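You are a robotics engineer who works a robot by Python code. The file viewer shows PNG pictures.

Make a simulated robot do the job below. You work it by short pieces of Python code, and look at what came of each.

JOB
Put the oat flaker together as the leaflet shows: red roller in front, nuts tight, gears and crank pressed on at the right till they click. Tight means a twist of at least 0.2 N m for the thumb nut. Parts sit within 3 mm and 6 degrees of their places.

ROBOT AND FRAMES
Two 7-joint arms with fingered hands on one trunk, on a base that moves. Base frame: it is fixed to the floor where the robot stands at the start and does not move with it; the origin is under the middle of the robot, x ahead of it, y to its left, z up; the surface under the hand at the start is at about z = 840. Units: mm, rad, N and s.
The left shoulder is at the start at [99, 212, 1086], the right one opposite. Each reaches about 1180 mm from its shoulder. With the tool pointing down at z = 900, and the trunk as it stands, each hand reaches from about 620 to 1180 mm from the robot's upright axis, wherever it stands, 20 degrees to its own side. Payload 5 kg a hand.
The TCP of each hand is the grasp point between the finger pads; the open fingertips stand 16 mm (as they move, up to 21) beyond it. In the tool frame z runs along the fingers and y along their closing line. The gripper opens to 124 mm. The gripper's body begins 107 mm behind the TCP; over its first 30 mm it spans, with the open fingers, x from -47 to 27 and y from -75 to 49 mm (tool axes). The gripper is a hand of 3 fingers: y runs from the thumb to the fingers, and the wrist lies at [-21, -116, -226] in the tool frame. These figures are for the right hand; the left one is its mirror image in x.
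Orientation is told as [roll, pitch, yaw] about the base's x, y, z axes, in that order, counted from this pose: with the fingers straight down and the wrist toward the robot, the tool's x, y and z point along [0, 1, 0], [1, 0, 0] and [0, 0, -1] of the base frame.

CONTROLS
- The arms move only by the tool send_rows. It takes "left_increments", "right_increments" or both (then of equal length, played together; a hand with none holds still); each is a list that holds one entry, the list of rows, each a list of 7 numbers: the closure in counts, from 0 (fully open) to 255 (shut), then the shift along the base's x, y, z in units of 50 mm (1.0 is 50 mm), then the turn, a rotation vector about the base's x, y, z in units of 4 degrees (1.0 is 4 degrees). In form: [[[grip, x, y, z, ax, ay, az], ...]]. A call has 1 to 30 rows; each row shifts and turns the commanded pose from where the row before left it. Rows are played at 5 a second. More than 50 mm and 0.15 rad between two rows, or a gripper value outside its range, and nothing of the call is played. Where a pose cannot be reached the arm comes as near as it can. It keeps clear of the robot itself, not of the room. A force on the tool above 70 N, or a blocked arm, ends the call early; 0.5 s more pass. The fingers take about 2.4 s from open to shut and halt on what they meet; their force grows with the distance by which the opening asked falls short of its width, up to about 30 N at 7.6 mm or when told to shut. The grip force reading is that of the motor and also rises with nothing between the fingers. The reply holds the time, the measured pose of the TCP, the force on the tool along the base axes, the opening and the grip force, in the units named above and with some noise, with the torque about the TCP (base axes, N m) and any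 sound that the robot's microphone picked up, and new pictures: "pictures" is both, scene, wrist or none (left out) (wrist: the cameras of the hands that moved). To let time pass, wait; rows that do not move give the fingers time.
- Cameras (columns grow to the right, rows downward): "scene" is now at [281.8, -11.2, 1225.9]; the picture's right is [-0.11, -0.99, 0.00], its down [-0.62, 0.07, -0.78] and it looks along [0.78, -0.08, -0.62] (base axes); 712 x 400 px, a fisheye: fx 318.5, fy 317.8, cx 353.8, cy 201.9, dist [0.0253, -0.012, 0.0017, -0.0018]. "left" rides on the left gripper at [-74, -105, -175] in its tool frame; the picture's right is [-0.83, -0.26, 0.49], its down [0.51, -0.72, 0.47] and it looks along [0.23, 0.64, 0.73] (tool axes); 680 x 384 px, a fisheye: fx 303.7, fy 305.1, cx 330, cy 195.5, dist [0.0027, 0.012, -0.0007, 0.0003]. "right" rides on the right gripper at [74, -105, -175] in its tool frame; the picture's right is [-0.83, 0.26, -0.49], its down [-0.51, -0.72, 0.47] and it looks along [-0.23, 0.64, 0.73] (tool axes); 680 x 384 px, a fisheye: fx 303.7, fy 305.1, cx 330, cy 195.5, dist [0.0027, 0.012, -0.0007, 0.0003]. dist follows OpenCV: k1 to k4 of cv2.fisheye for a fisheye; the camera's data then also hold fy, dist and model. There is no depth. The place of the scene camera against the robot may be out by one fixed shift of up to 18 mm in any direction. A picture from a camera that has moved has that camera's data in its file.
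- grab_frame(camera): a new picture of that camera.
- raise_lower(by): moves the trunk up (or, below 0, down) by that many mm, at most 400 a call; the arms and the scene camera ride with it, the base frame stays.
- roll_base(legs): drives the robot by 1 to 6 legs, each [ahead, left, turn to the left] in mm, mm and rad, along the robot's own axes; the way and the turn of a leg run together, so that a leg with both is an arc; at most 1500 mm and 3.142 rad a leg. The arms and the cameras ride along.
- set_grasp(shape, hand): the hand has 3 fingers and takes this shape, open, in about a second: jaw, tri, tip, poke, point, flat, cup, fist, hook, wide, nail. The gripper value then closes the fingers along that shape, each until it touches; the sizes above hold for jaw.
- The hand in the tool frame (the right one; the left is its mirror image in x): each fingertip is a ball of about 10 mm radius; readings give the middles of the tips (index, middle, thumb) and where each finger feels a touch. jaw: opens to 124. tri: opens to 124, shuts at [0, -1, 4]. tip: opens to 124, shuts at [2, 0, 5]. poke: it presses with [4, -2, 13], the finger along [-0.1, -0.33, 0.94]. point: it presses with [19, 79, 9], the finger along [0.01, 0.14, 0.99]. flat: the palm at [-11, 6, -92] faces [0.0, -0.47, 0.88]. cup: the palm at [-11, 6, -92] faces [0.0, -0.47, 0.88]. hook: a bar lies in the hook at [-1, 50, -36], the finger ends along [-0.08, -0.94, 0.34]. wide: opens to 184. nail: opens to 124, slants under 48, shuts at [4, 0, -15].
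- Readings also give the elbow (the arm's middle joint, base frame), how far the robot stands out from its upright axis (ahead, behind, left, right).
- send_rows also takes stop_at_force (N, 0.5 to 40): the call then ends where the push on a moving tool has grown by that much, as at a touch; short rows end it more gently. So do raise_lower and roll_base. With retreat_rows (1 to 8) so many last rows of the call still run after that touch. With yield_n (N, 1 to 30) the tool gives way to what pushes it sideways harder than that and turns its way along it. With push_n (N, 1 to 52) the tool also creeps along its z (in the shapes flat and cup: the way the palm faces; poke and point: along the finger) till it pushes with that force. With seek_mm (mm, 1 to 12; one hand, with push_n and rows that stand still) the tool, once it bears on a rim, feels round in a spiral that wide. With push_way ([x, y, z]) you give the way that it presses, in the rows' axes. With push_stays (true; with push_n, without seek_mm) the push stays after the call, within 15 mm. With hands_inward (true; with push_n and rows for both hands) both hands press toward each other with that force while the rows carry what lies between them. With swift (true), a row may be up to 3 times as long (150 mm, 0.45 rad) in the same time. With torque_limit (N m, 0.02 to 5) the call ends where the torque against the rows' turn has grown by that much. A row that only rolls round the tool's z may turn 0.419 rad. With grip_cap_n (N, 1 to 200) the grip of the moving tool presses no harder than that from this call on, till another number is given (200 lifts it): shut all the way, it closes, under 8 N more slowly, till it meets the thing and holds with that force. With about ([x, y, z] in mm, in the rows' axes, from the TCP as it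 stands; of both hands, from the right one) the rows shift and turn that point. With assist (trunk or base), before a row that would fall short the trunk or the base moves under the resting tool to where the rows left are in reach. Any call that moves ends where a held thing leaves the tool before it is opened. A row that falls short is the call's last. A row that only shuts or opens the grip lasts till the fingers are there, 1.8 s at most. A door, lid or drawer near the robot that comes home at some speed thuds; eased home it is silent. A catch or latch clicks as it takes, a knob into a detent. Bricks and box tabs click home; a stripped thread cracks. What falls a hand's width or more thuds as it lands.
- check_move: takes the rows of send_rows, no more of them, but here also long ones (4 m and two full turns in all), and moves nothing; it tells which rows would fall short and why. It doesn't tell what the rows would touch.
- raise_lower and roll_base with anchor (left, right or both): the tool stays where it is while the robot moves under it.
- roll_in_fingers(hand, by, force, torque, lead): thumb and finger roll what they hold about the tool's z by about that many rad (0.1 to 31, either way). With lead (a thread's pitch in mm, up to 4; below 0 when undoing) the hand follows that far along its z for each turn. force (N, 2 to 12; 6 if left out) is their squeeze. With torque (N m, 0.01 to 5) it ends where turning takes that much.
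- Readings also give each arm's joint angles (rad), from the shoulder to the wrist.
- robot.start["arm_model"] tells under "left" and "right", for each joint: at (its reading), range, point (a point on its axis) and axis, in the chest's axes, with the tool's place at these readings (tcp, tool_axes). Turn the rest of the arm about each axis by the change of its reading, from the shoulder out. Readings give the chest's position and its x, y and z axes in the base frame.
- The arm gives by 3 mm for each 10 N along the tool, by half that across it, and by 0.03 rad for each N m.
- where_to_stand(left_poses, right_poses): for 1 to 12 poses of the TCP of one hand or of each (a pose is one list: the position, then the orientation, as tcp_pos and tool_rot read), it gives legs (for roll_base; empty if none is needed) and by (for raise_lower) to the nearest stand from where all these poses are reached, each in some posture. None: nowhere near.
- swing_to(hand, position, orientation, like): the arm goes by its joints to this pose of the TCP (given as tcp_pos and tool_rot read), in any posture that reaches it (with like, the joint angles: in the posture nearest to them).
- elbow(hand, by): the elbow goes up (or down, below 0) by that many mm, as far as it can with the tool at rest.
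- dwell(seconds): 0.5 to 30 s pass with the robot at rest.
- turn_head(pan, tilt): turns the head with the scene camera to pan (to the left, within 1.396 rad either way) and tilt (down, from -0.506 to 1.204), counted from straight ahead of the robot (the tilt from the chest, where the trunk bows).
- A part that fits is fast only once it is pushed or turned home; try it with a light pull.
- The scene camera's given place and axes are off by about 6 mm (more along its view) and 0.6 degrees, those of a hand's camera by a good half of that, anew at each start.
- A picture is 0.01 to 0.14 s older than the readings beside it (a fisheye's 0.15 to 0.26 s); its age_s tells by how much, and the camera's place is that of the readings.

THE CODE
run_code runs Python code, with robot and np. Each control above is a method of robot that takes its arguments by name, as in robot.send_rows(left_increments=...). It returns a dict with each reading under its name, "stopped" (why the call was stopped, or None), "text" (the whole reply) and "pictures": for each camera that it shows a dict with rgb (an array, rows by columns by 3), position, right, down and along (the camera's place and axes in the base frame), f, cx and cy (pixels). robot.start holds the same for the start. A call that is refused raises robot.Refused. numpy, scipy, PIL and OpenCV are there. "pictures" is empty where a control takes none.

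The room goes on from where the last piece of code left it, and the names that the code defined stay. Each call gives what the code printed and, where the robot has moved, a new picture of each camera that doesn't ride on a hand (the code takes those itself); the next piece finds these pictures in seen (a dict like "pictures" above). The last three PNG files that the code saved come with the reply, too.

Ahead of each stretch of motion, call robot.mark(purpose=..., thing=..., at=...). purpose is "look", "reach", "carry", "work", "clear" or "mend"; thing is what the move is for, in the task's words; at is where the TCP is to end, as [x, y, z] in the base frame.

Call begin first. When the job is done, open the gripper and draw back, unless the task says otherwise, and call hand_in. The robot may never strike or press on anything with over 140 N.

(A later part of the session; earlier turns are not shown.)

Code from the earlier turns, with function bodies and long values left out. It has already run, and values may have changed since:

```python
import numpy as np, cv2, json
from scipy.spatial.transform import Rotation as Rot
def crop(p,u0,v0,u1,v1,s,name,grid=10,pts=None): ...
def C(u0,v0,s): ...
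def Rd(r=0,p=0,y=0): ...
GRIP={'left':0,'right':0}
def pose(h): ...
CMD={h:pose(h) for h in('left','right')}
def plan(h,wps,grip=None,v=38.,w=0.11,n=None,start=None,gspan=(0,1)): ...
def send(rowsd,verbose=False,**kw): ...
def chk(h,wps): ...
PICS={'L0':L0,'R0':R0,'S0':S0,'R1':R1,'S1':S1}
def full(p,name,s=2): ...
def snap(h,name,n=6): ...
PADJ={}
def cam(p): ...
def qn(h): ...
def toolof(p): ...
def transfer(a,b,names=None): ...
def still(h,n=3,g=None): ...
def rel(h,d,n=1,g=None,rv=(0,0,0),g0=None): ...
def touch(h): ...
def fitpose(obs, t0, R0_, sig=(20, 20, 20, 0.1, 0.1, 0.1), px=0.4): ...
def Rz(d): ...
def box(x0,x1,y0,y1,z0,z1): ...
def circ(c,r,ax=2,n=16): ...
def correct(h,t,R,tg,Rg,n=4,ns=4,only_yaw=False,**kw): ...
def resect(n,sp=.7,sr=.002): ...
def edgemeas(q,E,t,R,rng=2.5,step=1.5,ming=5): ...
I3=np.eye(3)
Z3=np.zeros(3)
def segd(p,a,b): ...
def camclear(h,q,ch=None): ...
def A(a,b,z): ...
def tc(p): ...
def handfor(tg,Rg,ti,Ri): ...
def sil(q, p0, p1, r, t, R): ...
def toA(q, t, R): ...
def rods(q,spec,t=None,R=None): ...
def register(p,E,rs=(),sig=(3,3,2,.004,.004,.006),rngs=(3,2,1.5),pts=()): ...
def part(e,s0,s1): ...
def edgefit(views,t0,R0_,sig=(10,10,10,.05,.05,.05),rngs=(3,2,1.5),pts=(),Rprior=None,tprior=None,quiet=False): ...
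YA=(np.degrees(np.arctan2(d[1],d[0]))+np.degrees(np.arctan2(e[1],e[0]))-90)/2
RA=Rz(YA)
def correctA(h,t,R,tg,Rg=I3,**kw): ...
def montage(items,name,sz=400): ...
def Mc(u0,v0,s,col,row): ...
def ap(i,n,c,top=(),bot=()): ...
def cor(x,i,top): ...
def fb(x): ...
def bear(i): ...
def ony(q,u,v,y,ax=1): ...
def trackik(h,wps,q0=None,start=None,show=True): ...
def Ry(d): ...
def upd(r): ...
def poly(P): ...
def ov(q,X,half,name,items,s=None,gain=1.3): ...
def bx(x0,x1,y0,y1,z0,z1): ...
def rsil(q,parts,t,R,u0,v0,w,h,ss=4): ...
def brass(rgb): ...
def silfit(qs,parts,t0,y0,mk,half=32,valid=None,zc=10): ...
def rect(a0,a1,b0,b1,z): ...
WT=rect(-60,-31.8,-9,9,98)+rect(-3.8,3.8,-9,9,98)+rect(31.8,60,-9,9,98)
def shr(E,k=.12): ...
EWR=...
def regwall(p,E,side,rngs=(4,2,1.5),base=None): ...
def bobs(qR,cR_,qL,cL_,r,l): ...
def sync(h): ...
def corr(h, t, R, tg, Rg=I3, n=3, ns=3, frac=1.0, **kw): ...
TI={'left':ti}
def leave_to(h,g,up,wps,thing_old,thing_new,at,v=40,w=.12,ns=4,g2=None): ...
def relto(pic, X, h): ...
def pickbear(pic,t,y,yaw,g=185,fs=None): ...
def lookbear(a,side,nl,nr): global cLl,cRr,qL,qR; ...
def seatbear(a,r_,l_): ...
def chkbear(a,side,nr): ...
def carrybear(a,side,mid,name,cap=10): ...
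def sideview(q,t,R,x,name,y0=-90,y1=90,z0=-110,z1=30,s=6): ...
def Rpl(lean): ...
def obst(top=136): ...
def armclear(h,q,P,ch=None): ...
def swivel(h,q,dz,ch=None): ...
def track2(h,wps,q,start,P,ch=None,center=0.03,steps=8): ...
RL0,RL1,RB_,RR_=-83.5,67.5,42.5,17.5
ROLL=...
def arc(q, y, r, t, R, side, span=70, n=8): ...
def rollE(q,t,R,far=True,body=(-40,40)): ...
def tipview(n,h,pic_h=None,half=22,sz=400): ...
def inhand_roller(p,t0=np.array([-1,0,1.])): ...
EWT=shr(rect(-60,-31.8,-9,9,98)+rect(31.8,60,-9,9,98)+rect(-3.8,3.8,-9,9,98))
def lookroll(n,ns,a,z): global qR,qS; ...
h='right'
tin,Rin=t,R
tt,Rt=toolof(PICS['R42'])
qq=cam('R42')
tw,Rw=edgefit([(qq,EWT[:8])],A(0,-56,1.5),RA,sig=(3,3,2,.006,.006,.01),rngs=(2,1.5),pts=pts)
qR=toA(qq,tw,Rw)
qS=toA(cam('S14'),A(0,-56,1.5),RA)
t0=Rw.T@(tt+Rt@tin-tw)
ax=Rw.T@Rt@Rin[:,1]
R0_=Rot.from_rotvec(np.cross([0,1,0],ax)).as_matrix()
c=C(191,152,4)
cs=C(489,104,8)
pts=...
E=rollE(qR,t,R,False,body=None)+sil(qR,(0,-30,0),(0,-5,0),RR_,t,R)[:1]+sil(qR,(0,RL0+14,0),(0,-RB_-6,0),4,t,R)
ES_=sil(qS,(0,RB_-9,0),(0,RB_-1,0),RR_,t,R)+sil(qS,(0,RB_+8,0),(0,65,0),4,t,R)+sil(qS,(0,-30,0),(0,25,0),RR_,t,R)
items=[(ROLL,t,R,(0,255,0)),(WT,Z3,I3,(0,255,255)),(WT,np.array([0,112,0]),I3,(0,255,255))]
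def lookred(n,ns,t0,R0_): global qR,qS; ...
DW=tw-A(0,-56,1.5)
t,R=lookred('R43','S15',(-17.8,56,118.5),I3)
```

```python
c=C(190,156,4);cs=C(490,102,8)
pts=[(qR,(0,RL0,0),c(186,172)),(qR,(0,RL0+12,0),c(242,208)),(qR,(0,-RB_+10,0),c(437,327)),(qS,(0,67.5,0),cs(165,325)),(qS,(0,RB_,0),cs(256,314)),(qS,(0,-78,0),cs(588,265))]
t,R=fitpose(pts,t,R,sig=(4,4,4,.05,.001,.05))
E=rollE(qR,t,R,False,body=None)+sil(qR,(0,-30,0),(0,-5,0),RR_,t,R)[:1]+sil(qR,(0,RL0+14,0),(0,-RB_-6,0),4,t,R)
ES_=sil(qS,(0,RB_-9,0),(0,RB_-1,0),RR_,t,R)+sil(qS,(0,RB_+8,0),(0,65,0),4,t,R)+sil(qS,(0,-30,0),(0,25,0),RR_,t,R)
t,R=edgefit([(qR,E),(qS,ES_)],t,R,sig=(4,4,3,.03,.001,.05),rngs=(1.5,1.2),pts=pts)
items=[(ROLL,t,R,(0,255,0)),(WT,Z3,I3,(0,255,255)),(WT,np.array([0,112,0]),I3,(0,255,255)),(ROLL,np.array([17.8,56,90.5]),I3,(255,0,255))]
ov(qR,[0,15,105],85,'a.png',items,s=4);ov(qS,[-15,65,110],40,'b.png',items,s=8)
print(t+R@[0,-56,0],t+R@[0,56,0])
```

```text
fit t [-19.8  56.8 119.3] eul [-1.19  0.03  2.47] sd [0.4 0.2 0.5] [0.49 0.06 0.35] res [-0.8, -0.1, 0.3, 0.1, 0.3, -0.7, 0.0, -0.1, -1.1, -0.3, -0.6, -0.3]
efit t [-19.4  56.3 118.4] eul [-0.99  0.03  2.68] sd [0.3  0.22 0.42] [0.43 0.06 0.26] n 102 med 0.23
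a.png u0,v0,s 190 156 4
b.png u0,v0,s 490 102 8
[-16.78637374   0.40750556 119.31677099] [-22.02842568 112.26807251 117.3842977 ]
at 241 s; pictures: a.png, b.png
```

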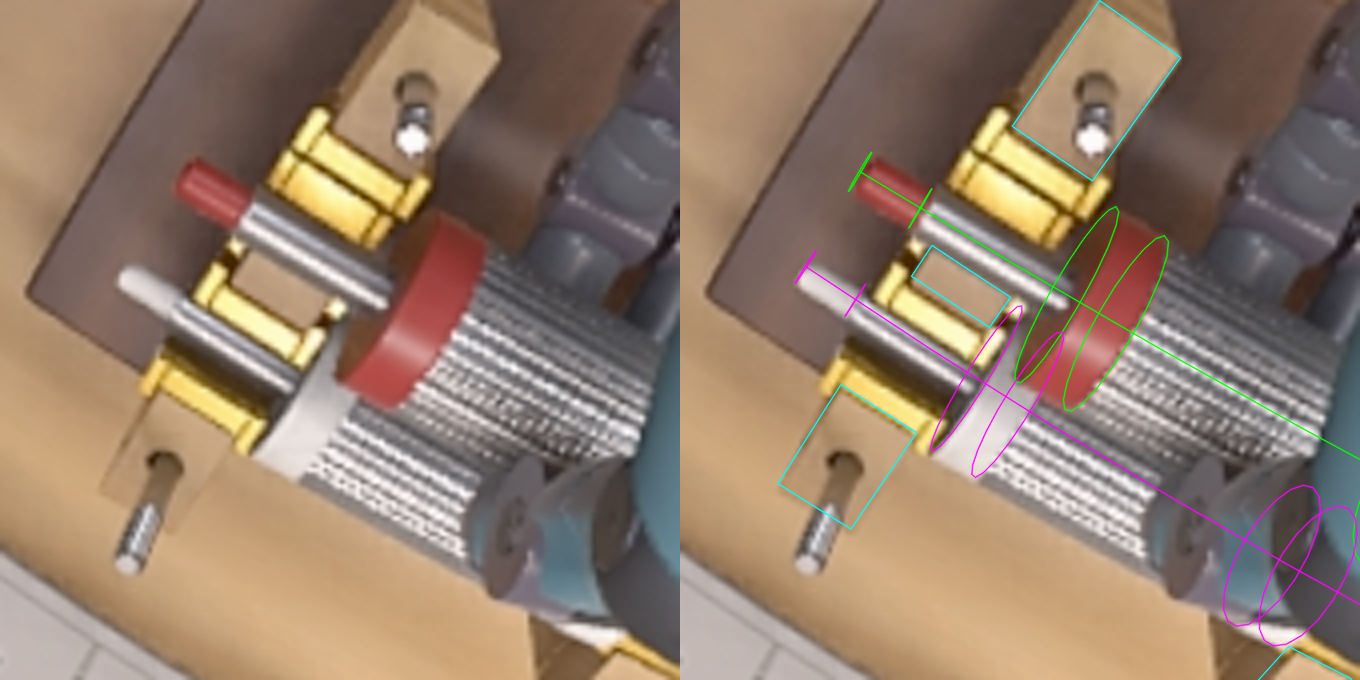

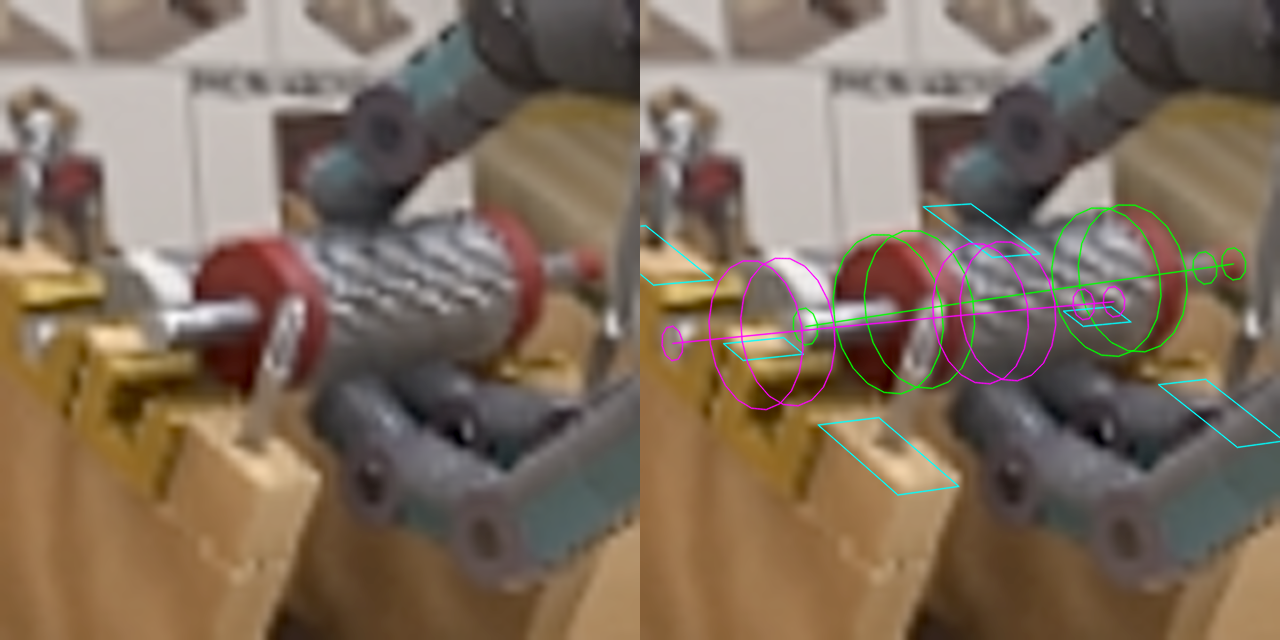

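```python
r=corr(h,t,R,(-18.0,56,117),n=2,ns=0,frac=.8)
z0=CMD[h][0][2]
r=send({h:rel(h,[0,0,-14],4)+rel(h,[0,0,-15],7)+still(h,2)},stop_at_force=4)
print('down',z0-pose(h)[0][2]);touch(h)
zz=117-(z0-pose(h)[0][2])
t,R=lookred('R44','S16',(-17.8,56,zz),I3)
```

```text
move [ 1.3 -0.2 -1.4] [ 0.78  0.11 -2.15]
  >> ["right joints allow a turn about the tool's z of: [2.269, -0.873]"]
right: t=241.6 pos=[710.4, -389.7, 982.5] rpy=[1.4, 50.3, -170.6] F=[0.6, 0.5, -6.7] T=[0.0, -0.03, 0.01] open=27.5 gf=30.6
  >> ["right joints allow a turn about the tool's z of: [2.443, -0.873]", "stopped in row 11 (right hand): the force on the tool changed by as much as was asked; the commanded pose now lies on the row's line, as far along as the tool got"]
STOPPED stopped in row 11 (right hand): the force on the tool changed by as much as was asked; the commanded pose now lies on the row's line, as far along as the tool got
right: t=244.2 pos=[711.1, -389.9, 960.8] rpy=[1.4, 50.4, -170.6] F=[-0.4, -0.6, -4.7] T=[0.01, -0.05, -0.02] open=27.5 gf=29.6
down 21.514216503041894
right {'right_fingertips': [[8.5, 25.6, 4.5], [-15.1, 25.5, 4.9], [-0.3, -23.6, 3.4]], 'right_touch': [[8.9, 18.1, 4.1], [-15.6, 19.1, 3.8], [-0.2, -17.0, 2.9]]}
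efit t [ 735.  -437.1  866.1] eul [0.  0.  8.1] sd [0.48 0.42 0.6 ] [0.23 0.22 0.15] n 117 med 0.16
efit t [-17.5  55.2  96.3] eul [ 0.25  0.   -1.38] sd [0.42 0.46 0.67] [0.84 0.06 0.48] n 155 med 0.43
efit t [-17.7  55.4  96. ] eul [ 0.37  0.   -0.89] sd [0.44 0.48 0.69] [0.84 0.06 0.5 ] n 115 med 0.23
a.png u0,v0,s 190 173 4
b.png u0,v0,s 489 103 8
[-18.58615139  -0.59923449  95.66689788] [-16.84962627 111.38495932  96.39134027]
at 244 s; pictures: scene, a.png, b.png
```

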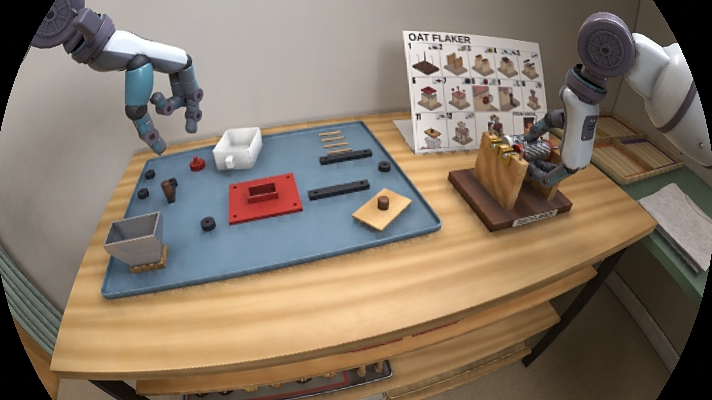

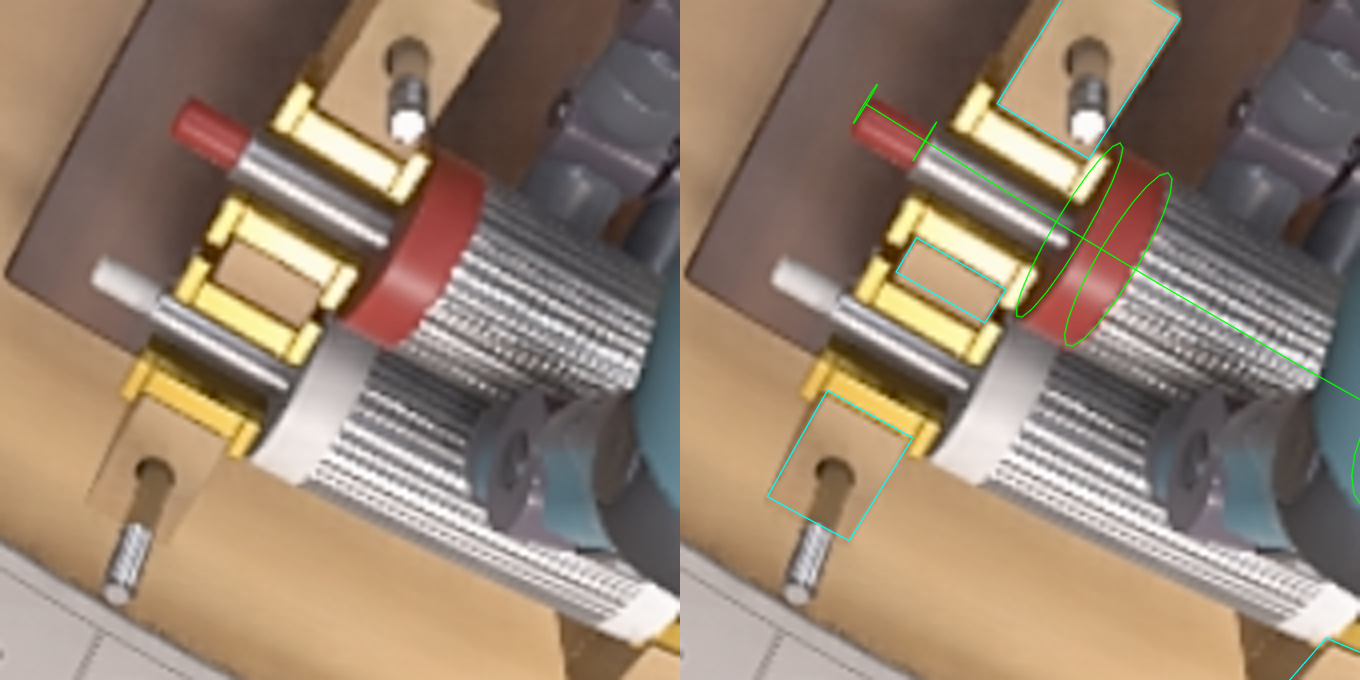

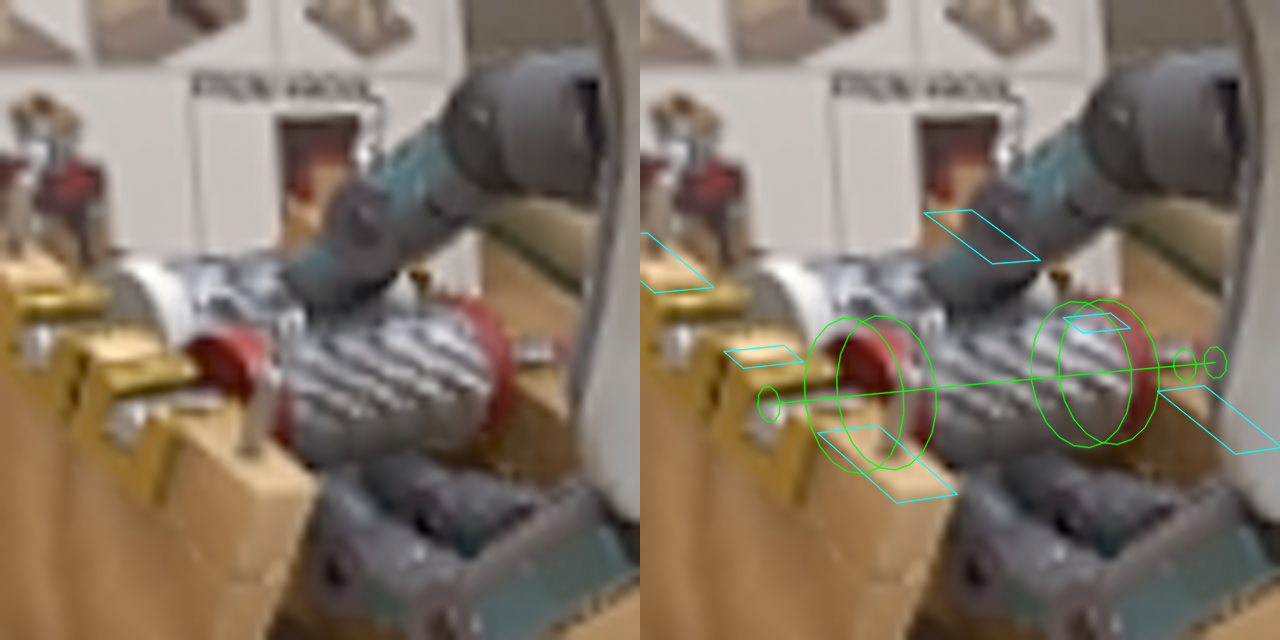

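```python
r=send({h:rel(h,[0,0,-6],5)+still(h,2)},stop_at_force=6)
touch(h)
r=robot.dwell(seconds=.5) if False else None
t,R=lookred('R45','S17',(-17.8,56,92),I3)
```

```text
>> ["right joints allow a turn about the tool's z of: [2.443, -0.873]", "stopped in row 4 (right hand): the force on the tool changed by as much as was asked; the commanded pose now lies on the row's line, as far along as the tool got"]
STOPPED stopped in row 4 (right hand): the force on the tool changed by as much as was asked; the commanded pose now lies on the row's line, as far along as the tool got
right: t=245.6 pos=[709.1, -388.4, 961.2] rpy=[1.3, 50.5, -170.7] F=[-0.6, -0.4, -2.5] T=[0.01, -0.11, -0.02] open=27.6 gf=30.0
right {'right_fingertips': [[9.1, 24.1, 4.7], [-15.1, 25.5, 4.9], [-0.3, -23.6, 3.4]], 'right_touch': [[8.3, 18.1, 3.8], [-14.2, 18.3, 4.1], [0.1, -18.3, 4.1]]}
efit t [ 735.  -437.2  864.9] eul [ 0.   -0.    8.25] sd [0.47 0.42 0.6 ] [0.23 0.22 0.16] n 104 med 0.13
efit t [-16.9  57.   90.3] eul [ 0.04  0.   -0.9 ] sd [0.46 0.45 0.66] [0.83 0.06 0.5 ] n 147 med 0.46
efit t [-17.8  57.   91.1] eul [ 0.56  0.   -0.06] sd [0.48 0.49 0.74] [0.87 0.06 0.52] n 112 med 0.2
a.png u0,v0,s 188 174 4
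b.png u0,v0,s 489 104 8
[-17.88160217   1.04567432  90.54627233] [-17.75529113 113.04023195  91.64313518]
at 246 s; pictures: scene, a.png, b.png
```

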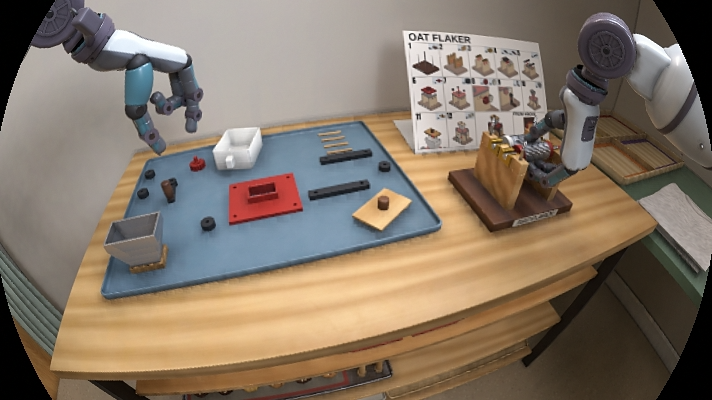

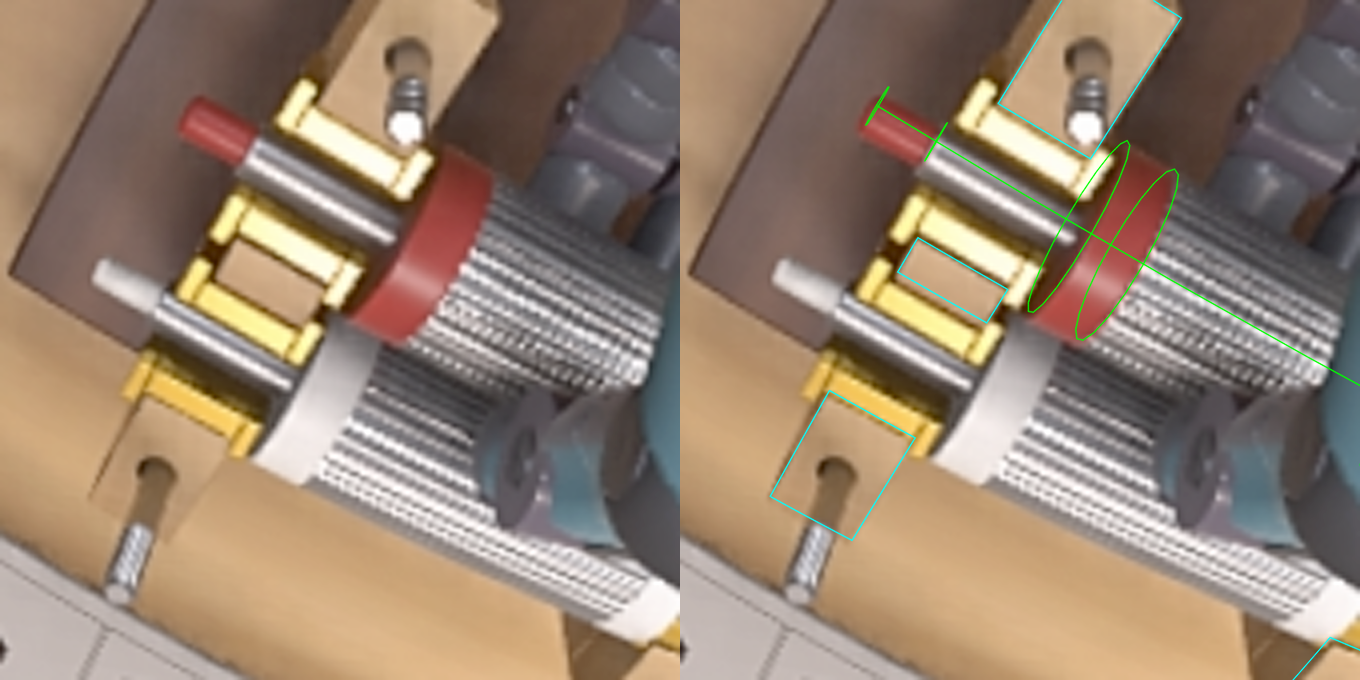

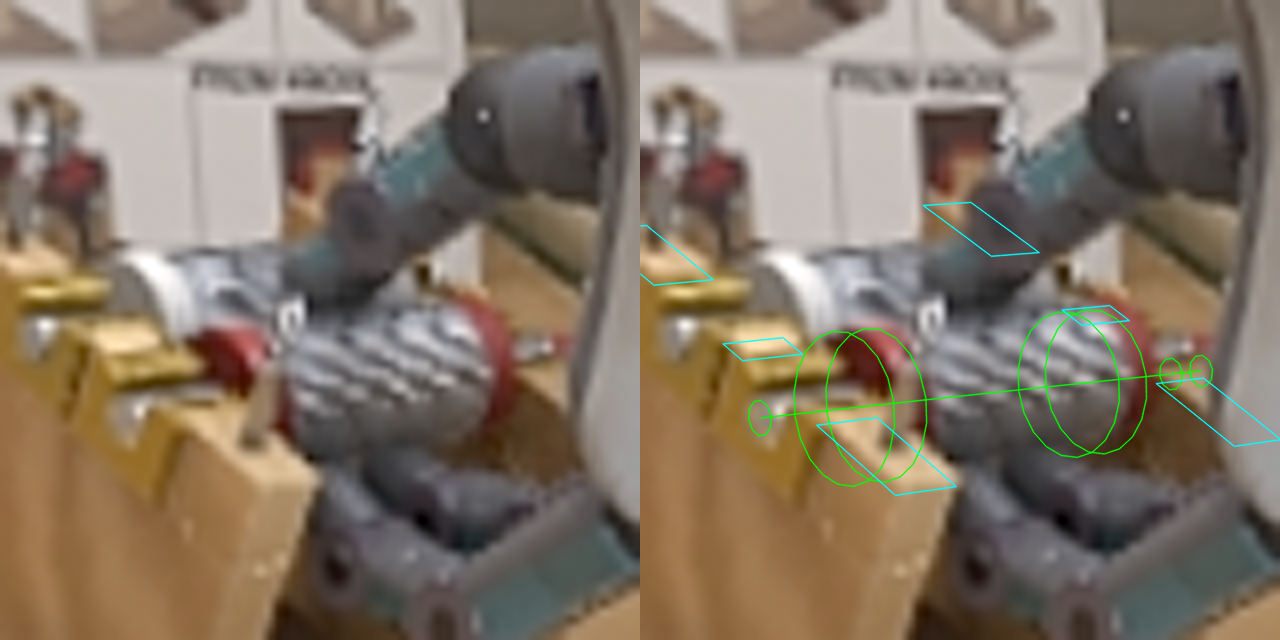

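```python
p,Q=CMD[h];dR=RA@Ry(-9)@RA.T;o=Q@np.array([0,.7,3.5])
rows=plan(h,[(p+o-dR@o,dR@Q)],n=3)
r=send({h:rows})
r=send({h:rel(h,[0,0,-7],5)+still(h,2)},stop_at_force=7)
touch(h)
snap('right','R46');snap('scene','S18')
crop(PICS['S18'],485,105,575,185,8,'b.png')
crop(PICS['R46'],180,150,380,330,4,'a.png')
```

```text
DEV right [ 0.3 -0.3 -2.8] 0.012
  >> ["right joints allow a turn about the tool's z of: [2.094, -1.047]"]
right: t=246.4 pos=[709.0, -388.8, 958.0] rpy=[1.0, 59.0, -171.1] F=[-0.4, -0.5, -5.3] T=[0.02, 0.0, -0.01] open=28.3 gf=30.1
  >> ["right joints allow a turn about the tool's z of: [2.094, -1.047]", "stopped in row 5 (right hand): the force on the tool changed by as much as was asked; the commanded pose now lies on the row's line, as far along as the tool got"]
STOPPED stopped in row 5 (right hand): the force on the tool changed by as much as was asked; the commanded pose now lies on the row's line, as far along as the tool got
right: t=247.9 pos=[709.4, -389.3, 958.9] rpy=[1.1, 58.9, -171.1] F=[-0.1, 0.4, -2.4] T=[0.06, 0.04, 0.02] open=28.5 gf=29.6
right {'right_fingertips': [[9.5, 24.9, 4.8], [-15.1, 25.4, 4.1], [0.7, -24.2, 3.2]], 'right_touch': [[9.2, 17.2, 3.4], [-15.2, 18.0, 4.2], [1.3, -16.4, 2.2]]}
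at 248 s; pictures: scene, b.png, a.png
```

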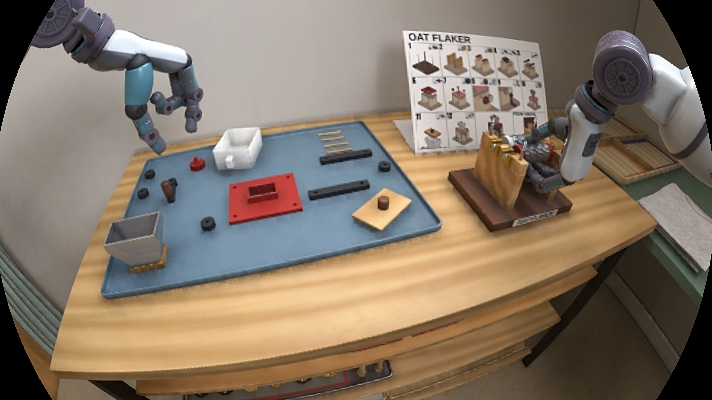

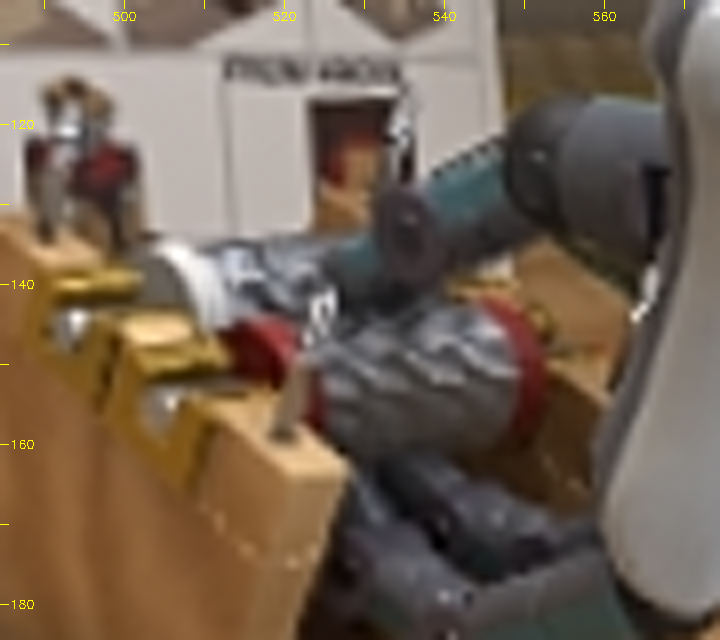

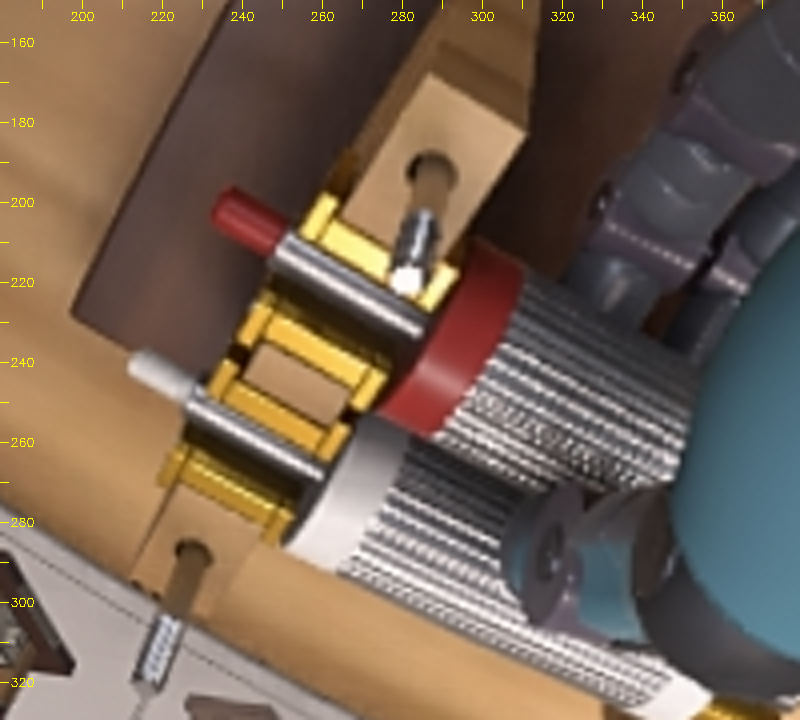

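```python
p,Q=sync(h);CMD[h]=(p,Q)
robot.mark(purpose='clear',thing='red roller',at=(p-Q[:,2]*55).round().tolist())
r=send({h:still(h,1,163)})
touch(h)
r=send({h:plan(h,[(p-Q[:,2]*58+[0,0,2],None)],v=18)})
snap('right','R47');crop(PICS['R47'],160,150,420,380,4,'a.png')
wR=[([660,-430,1050],Rz(-20)@Rpl(40)),([690,-520,1060],Rd(0,8,90)),([705,-590,1003],Rd(2,-6,6))]
track2('right',wR,qn('right'),CMD['right'],obst());chk('right',wR)
wL=[([730,70,1000],Rd(0,0,-5)),([765,-33,925],Rd(0,0,11.9))]
track2('left',wL+[([772,-32,858],None),([760,-150,1020],Rd(0,0,-30)),(A(0,-56,160),Rd(0,0,YA-90)),(A(0,-56,110),None)],qn('left'),CMD['left'],obst())
chk('left',wL+[([772,-32,858],None),([760,-150,1020],Rd(0,0,-30)),(A(0,-56,160),Rd(0,0,YA-90)),(A(0,-56,110),None)])
```

```text
DEV right [ 1.4 -0.6 -2.1] 0.002
  >> ["right joints allow a turn about the tool's z of: [2.094, -1.047]"]
right: t=250.0 pos=[711.3, -389.3, 956.0] rpy=[1.3, 59.0, -170.9] F=[-0.2, 0.1, 0.2] T=[-0.04, -0.01, 0.0] open=46.7 gf=0.1
right {'right_fingertips': [[8.2, 32.3, 5.4], [-15.4, 32.4, 5.8], [0.2, -33.8, 2.3]]}
  >> ["right joints allow a turn about the tool's z of: [3.665, -0.873]"]
right: t=251.7 pos=[660.8, -396.6, 988.1] rpy=[1.4, 59.4, -170.7] F=[0.0, 0.5, 0.5] T=[0.0, 0.03, 0.0] open=46.7 gf=0.0
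[ 660. -430. 1050.] [  0.  40. 168.] [ 2.47  1.23 -1.43  1.93  1.76 -1.88 -2.21] err 0.0 cam 84 el [ 281. -652. 1142.] clear 99 372
[ 690. -520. 1060.] [ 0.  8. 90.] [ 2.46  1.2  -1.46  1.37  2.11 -1.8  -1.23] err 0.0 cam 20 el [ 299. -644. 1143.] clear 128 327
[ 705. -590. 1003.] [ 2. -6.  6.] [ 2.33  1.54 -1.43  1.75  1.57 -1.09  0.13] err 0.0 cam 108 el [ 147. -689. 1097.] clear 146 314
every row is in reach
right fingertips at the last pose, as now bent (base frame): [[737.0, -579.0, 999.0], [739.0, -602.0, 999.0], [672.0, -594.0, 995.0]]
[ 730.   70. 1000.] [ 0.  0. -5.] [ 2.46  0.75 -1.56  2.03  1.22 -1.42  1.22] err 0.0 cam 108 el [ 459.  513. 1181.] clear 360 374
[765. -33. 925.] [ 0.  0. 12.] [ 2.36  0.46 -1.62  1.87  1.07 -1.58  1.61] err 0.0 cam 108 el [ 537.  393. 1154.] clear 204 253
[772. -32. 858.] [ 0.  0. 12.] [ 2.29  0.46 -1.68  1.86  0.98 -1.52  1.65] err 0.0 cam 108 el [ 541.  392. 1119.] clear 185 224
[ 760. -150. 1020.] [  0.   0. -30.] [ 2.39  0.36 -1.46  1.71  1.28 -1.29  0.88] err 0.0 cam 108 el [ 550.  346. 1174.] clear 179 224
[ 737. -437. 1026.] [  0.   0. -82.] [ 2.3  -0.24 -1.29  0.95  1.64 -1.2  -0.24] err 0.0 cam 104 el [ 551.   65. 1139.] clear 97 247
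[ 737. -437.  976.] [  0.   0. -82.] [ 2.24 -0.22 -1.34  1.    1.62 -1.15 -0.23] err 0.0 cam 105 el [ 556.   73. 1112.] clear 59 241
every row is in reach
left fingertips at the last pose, as now bent (base frame): [[737.0, -470.0, 971.0], [745.0, -433.0, 1033.0], [729.0, -407.0, 973.0]]
at 252 s; pictures: scene, a.png
```

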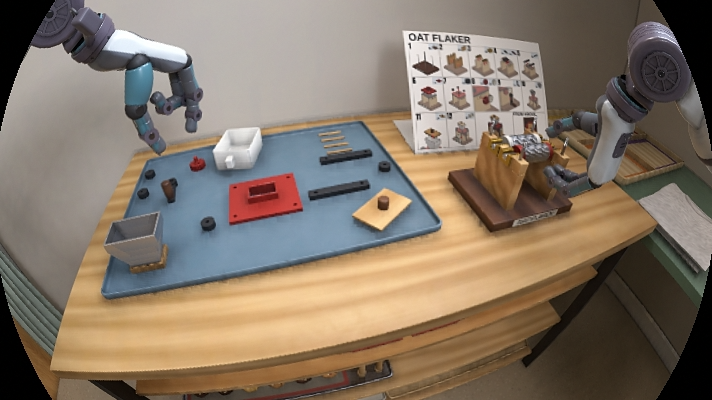

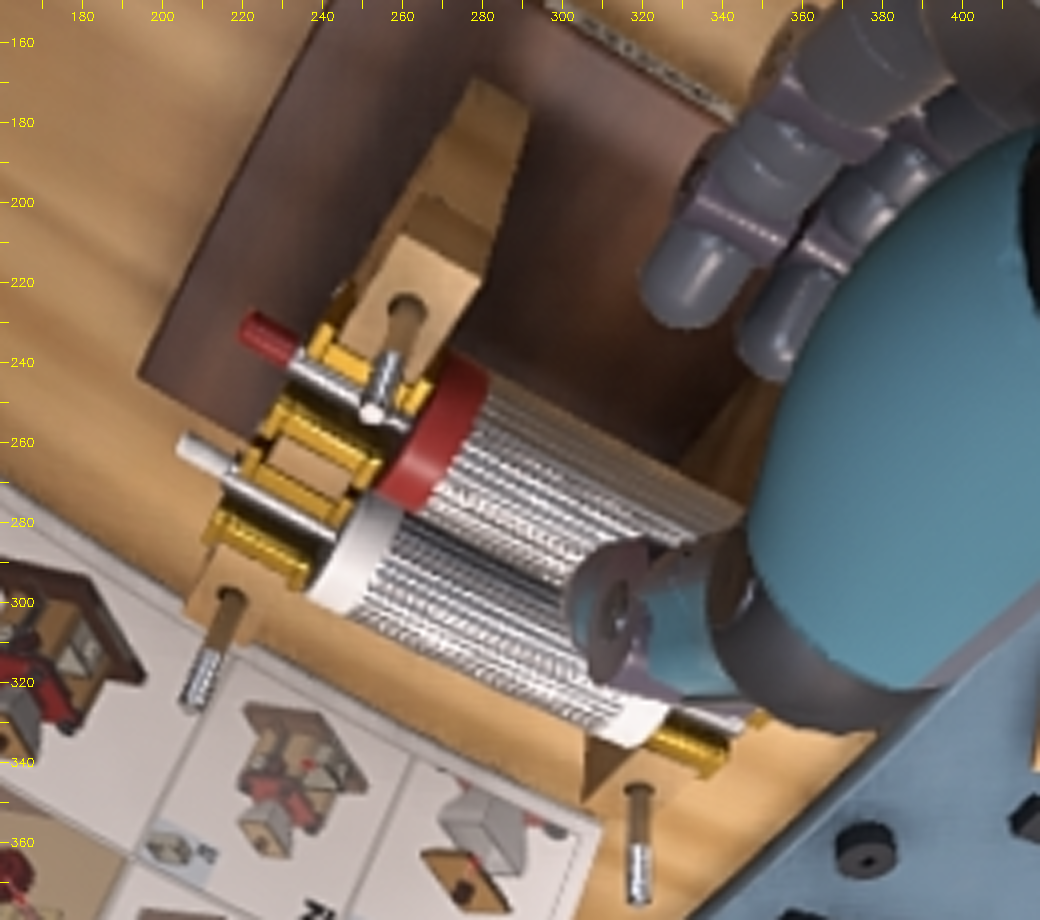

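```python
robot.mark(purpose='reach',thing='black bar',at=[772,-32,858])
upd(robot.set_grasp(shape='jaw',hand='left'));GRIP['left']=0
for hh in('left','right'):CMD[hh]=sync(hh)
wR=[([645,-420,1052],Rz(-20)@Rpl(42)),([675,-525,1062],Rd(0,8,90)),([705,-590,1003],Rd(2,-6,6))]
rr=plan('right',wR,v=38,w=.135);print(len(rr))
rl=plan('left',wL,v=38,w=.11,n=min(len(rr),22),grip=185,gspan=(0,.7))
r=send({'right':rr+still('right',3),'left':rl+still('left',3,185)},grip_cap_n=15)
p=snap('left','L28');full(p,'a.png');p=snap('right','R48');full(p,'b.png')
```

```text
28
DEV right [-1.  -1.7 -2. ] 0.008
DEV left [-0.7 -2.2 -1.2] 0.003
  >> ["left joints allow a turn about the tool's z of: [4.014, -2.269]", "right joints allow a turn about the tool's z of: [2.967, -0.873]"]
  >> ["left joints allow a turn about the tool's z of: [4.189, -1.745]", "right joints allow a turn about the tool's z of: [2.967, -2.793]"]
right: t=260.5 pos=[705.0, -589.1, 1002.3] rpy=[2.0, -6.4, 6.4] F=[-0.7, -0.4, 0.6] T=[-0.01, 0.01, 0.03] open=46.7 gf=0.0
left: t=260.5 pos=[764.6, -32.6, 923.7] rpy=[-0.2, 0.3, 12.0] F=[-1.0, 0.5, -1.1] T=[0.02, 0.01, -0.01] open=33.1 gf=0.0
at 261 s; pictures: scene, a.png, b.png
```

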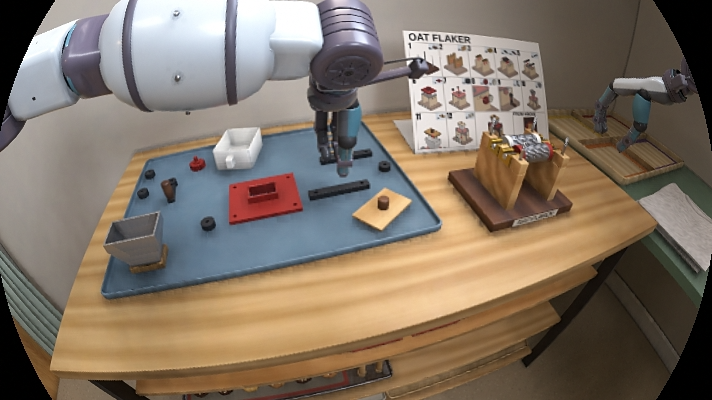

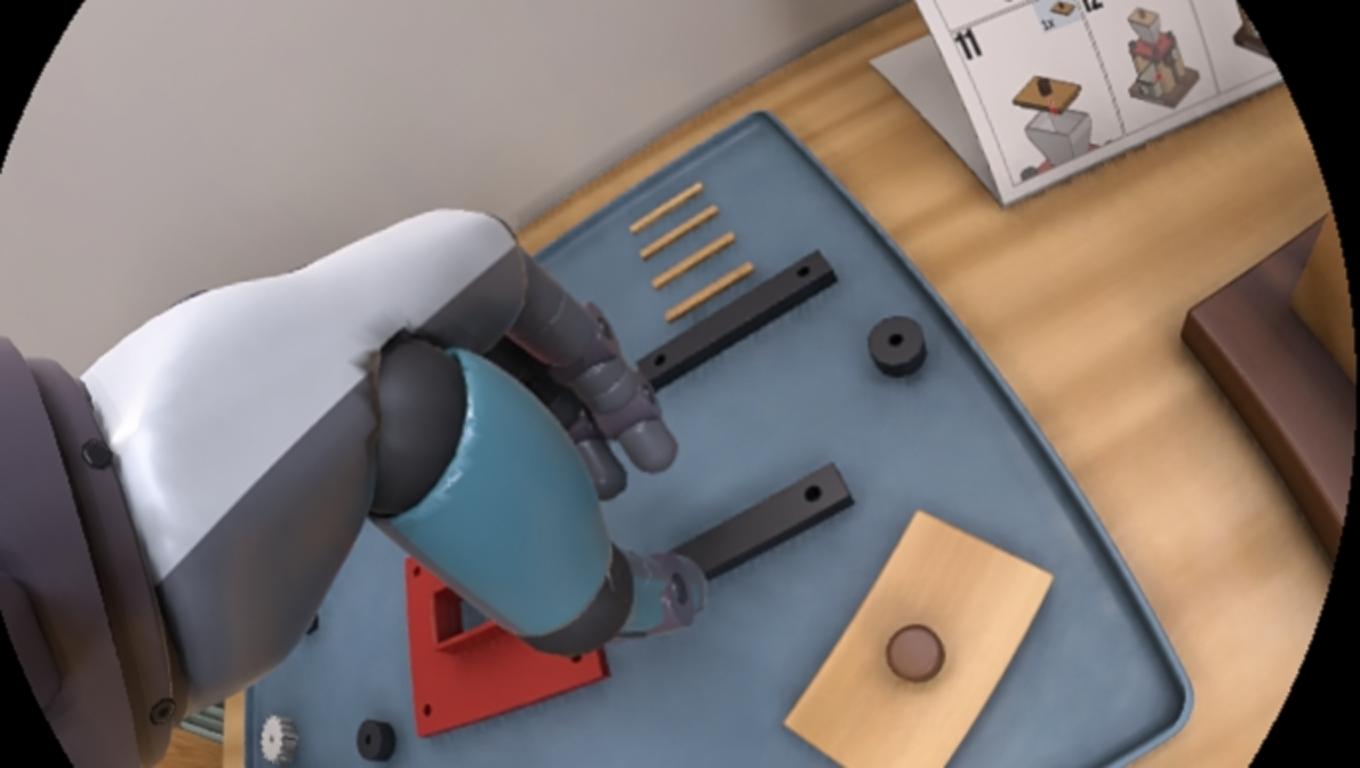

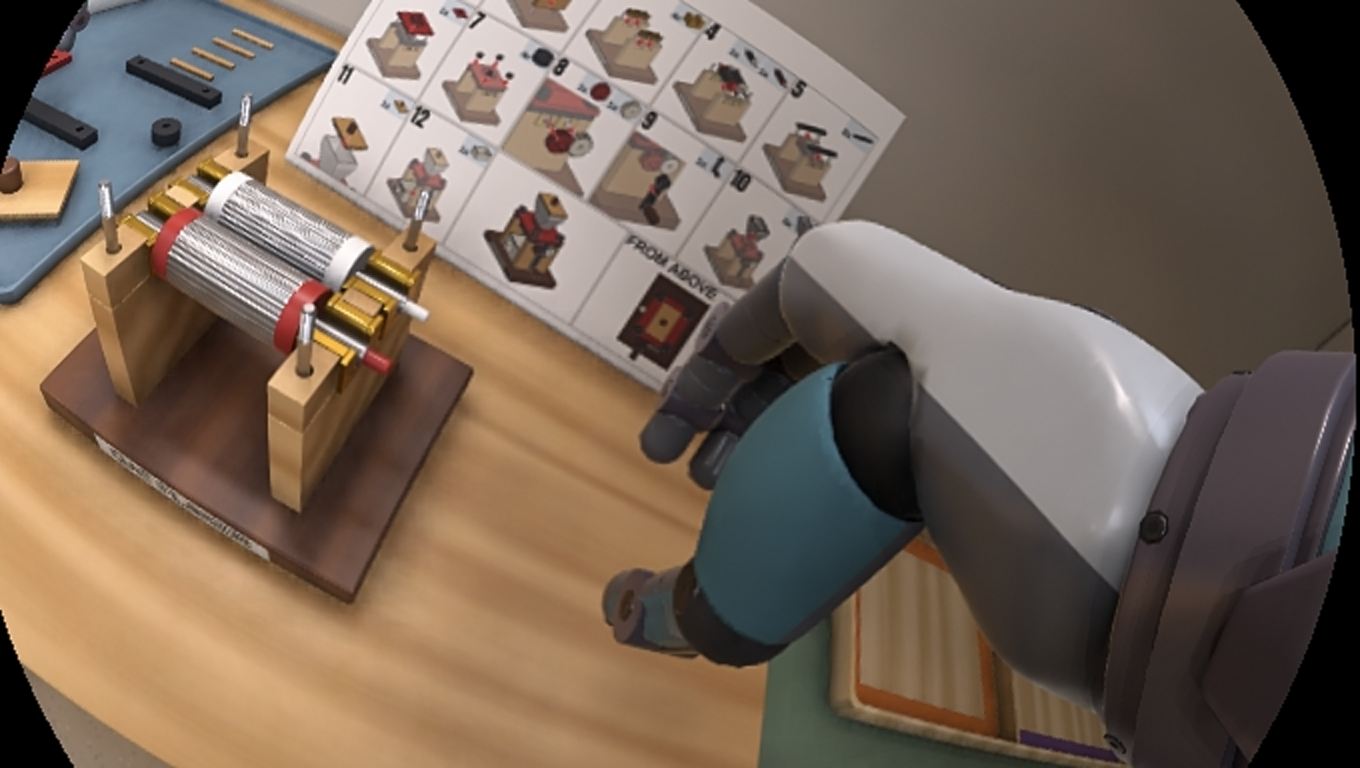

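```python
PADJ['R48']=PADJ['R8'];qq=cam('R48')
qR=regwall('R48',EWR,-1)
for a0 in(-17.8,17.8):
    t0=np.array([a0,56,90.5]);E=rollE(qR,t0,I3,True,body=None)
    t,R=edgefit([(qR,E)],t0,I3,sig=(.5,3,3,.03,.001,.01),rngs=(3,2,1.5))
ov(qR,[0,56,90],110,'a.png',[(ROLL,np.array([a0,56,90.5]),I3,(0,255,0)) for a0 in(-17.8,17.8)]+[(WT,Z3,I3,(0,255,255)),(WT,np.array([0,112,0]),I3,(0,255,255))],s=3)
BAR=box(-58,58,-8.5,8.5,-9.5,0)+circ((46,0,0),3.5)+circ((-46,0,0),3.5)
q=cam('L28');tb=np.array([773.6,-32.2,858.6]);Rb=Rz(102.1)
ov(q,tb+[5,-30,0],50,'b.png',[(BAR,tb,Rb,(0,255,0))],s=6,gain=1.8)
q=cam('R30');ov(q,[900,-55,858],75,'c.png',[(BAR,np.array([900.2,-55.5,858.6]),Rz(98.8),(0,255,0))],s=4,gain=1.8)
```

```text
efit t [ 737.6 -437.   867.4] eul [-0.07  0.06  8.45] sd [0.51 0.34 0.76] [0.14 0.17 0.16] n 202 med 0.11
efit t [-17.8  55.7  89.4] eul [ 0.44  0.   -0.2 ] sd [0.45 0.48 0.65] [0.44 0.06 0.35] n 101 med 0.21
efit t [17.9 54.8 90.4] eul [ 0.37  0.   -0.25] sd [0.47 0.44 0.59] [0.48 0.06 0.4 ] n 80 med 0.23
a.png u0,v0,s 21 19 3
b.png u0,v0,s 342 206 6
c.png u0,v0,s 201 234 4
at 261 s; pictures: a.png, b.png, c.png
```

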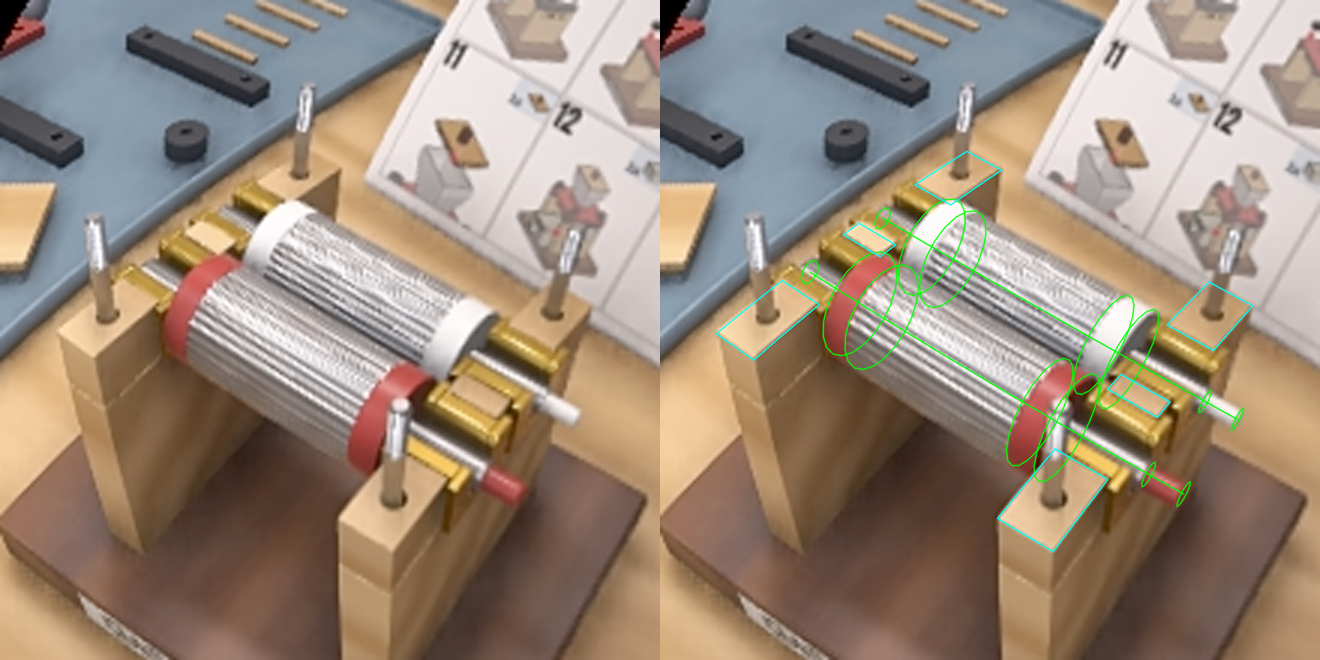

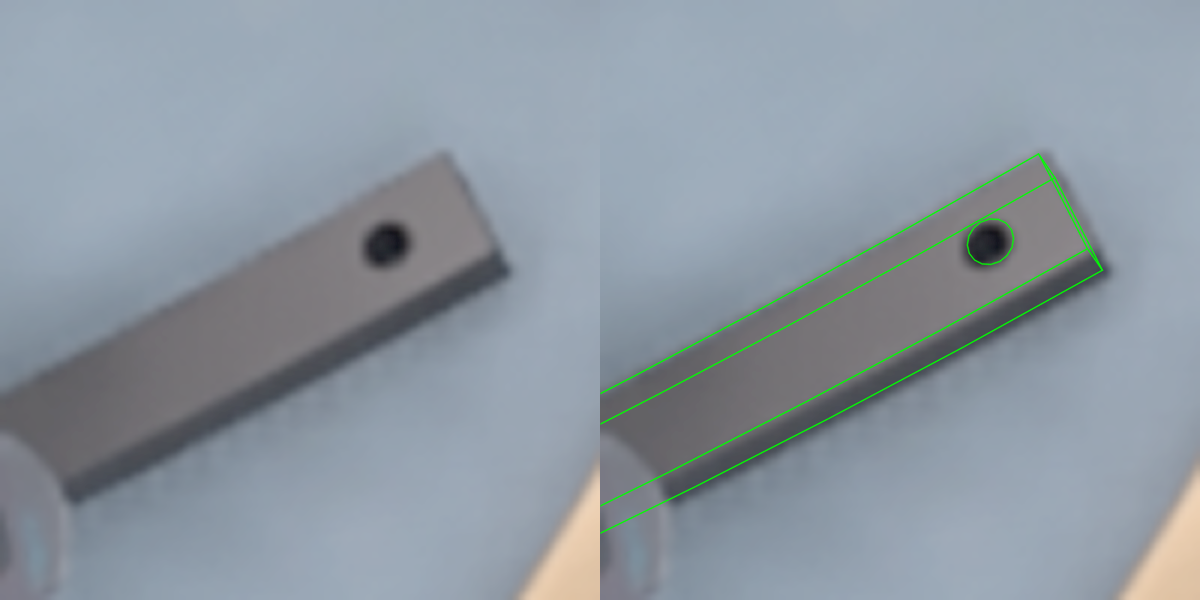

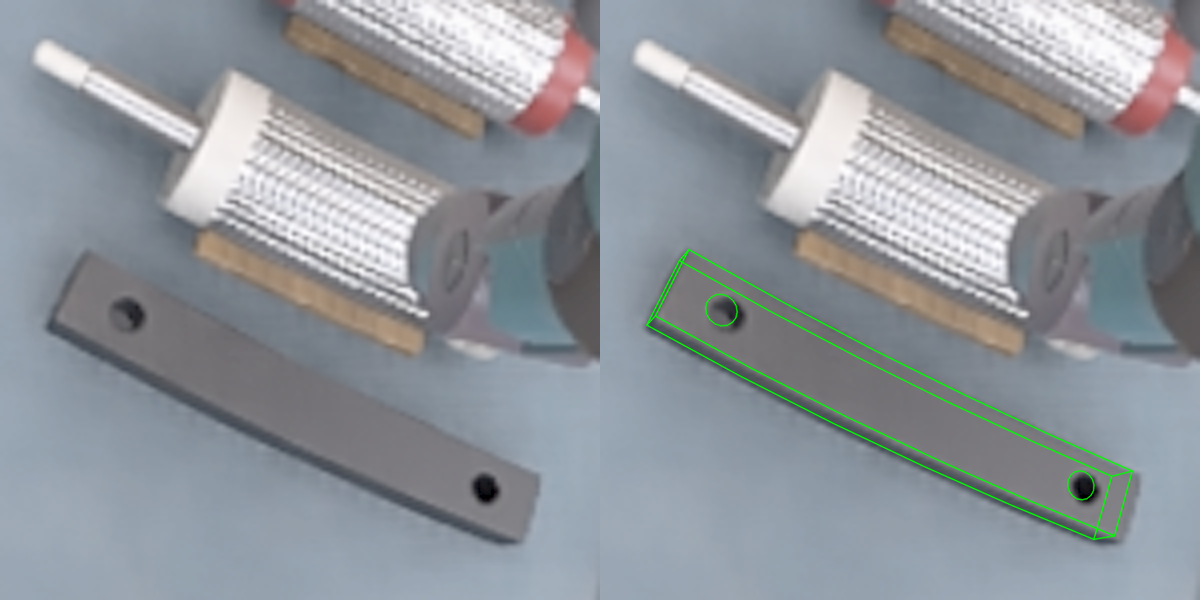

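```python
h='left';touch(h)
BAR=box(-60,60,-9,9,-10,0)+circ((46,0,0),3.6)+circ((-46,0,0),3.6)
q=cam('L28')
Eb=[((-57,-9,0),(-5,-9,0)),((-60,-7,0),(-60,7,0)),((-57,9,0),(0,9,0)),((-57,9,-10),(5,9,-10))]+circ((-46,0,0),3.6,n=8)
t,R=edgefit([(q,Eb)],tb,Rb,sig=(3,3,.2,.002,.002,.02),rngs=(3,2,1.5))
ov(q,tb+[5,-30,0],50,'b.png',[(BAR,t,R,(0,255,0))],s=6,gain=1.8)
tt,Rt=toolof(PICS['L28']);print(tt,pose(h)[0],CMD[h][0])
tb1,Rb1=t,R
g=relto(PICS['L28'],t,h);print(g)
```

```text
left {'left_fingertips': [[-8.3, 26.1, 4.9], [14.5, 28.0, 5.1], [0.7, -27.8, 4.1]]}
efit t [773.1 -32.2 858.6] eul [1.0000e-02 1.0000e-02 1.0228e+02] sd [0.22 0.29 0.2 ] [0.11 0.11 0.33] n 153 med 0.2
b.png u0,v0,s 342 206 6
[763.88300497 -32.01014503 924.70889823] [764.6 -32.6 923.7] [765. -33. 925.]
[774.19552846 -33.15945735 858.9185464 ]
at 261 s; pictures: b.png
```

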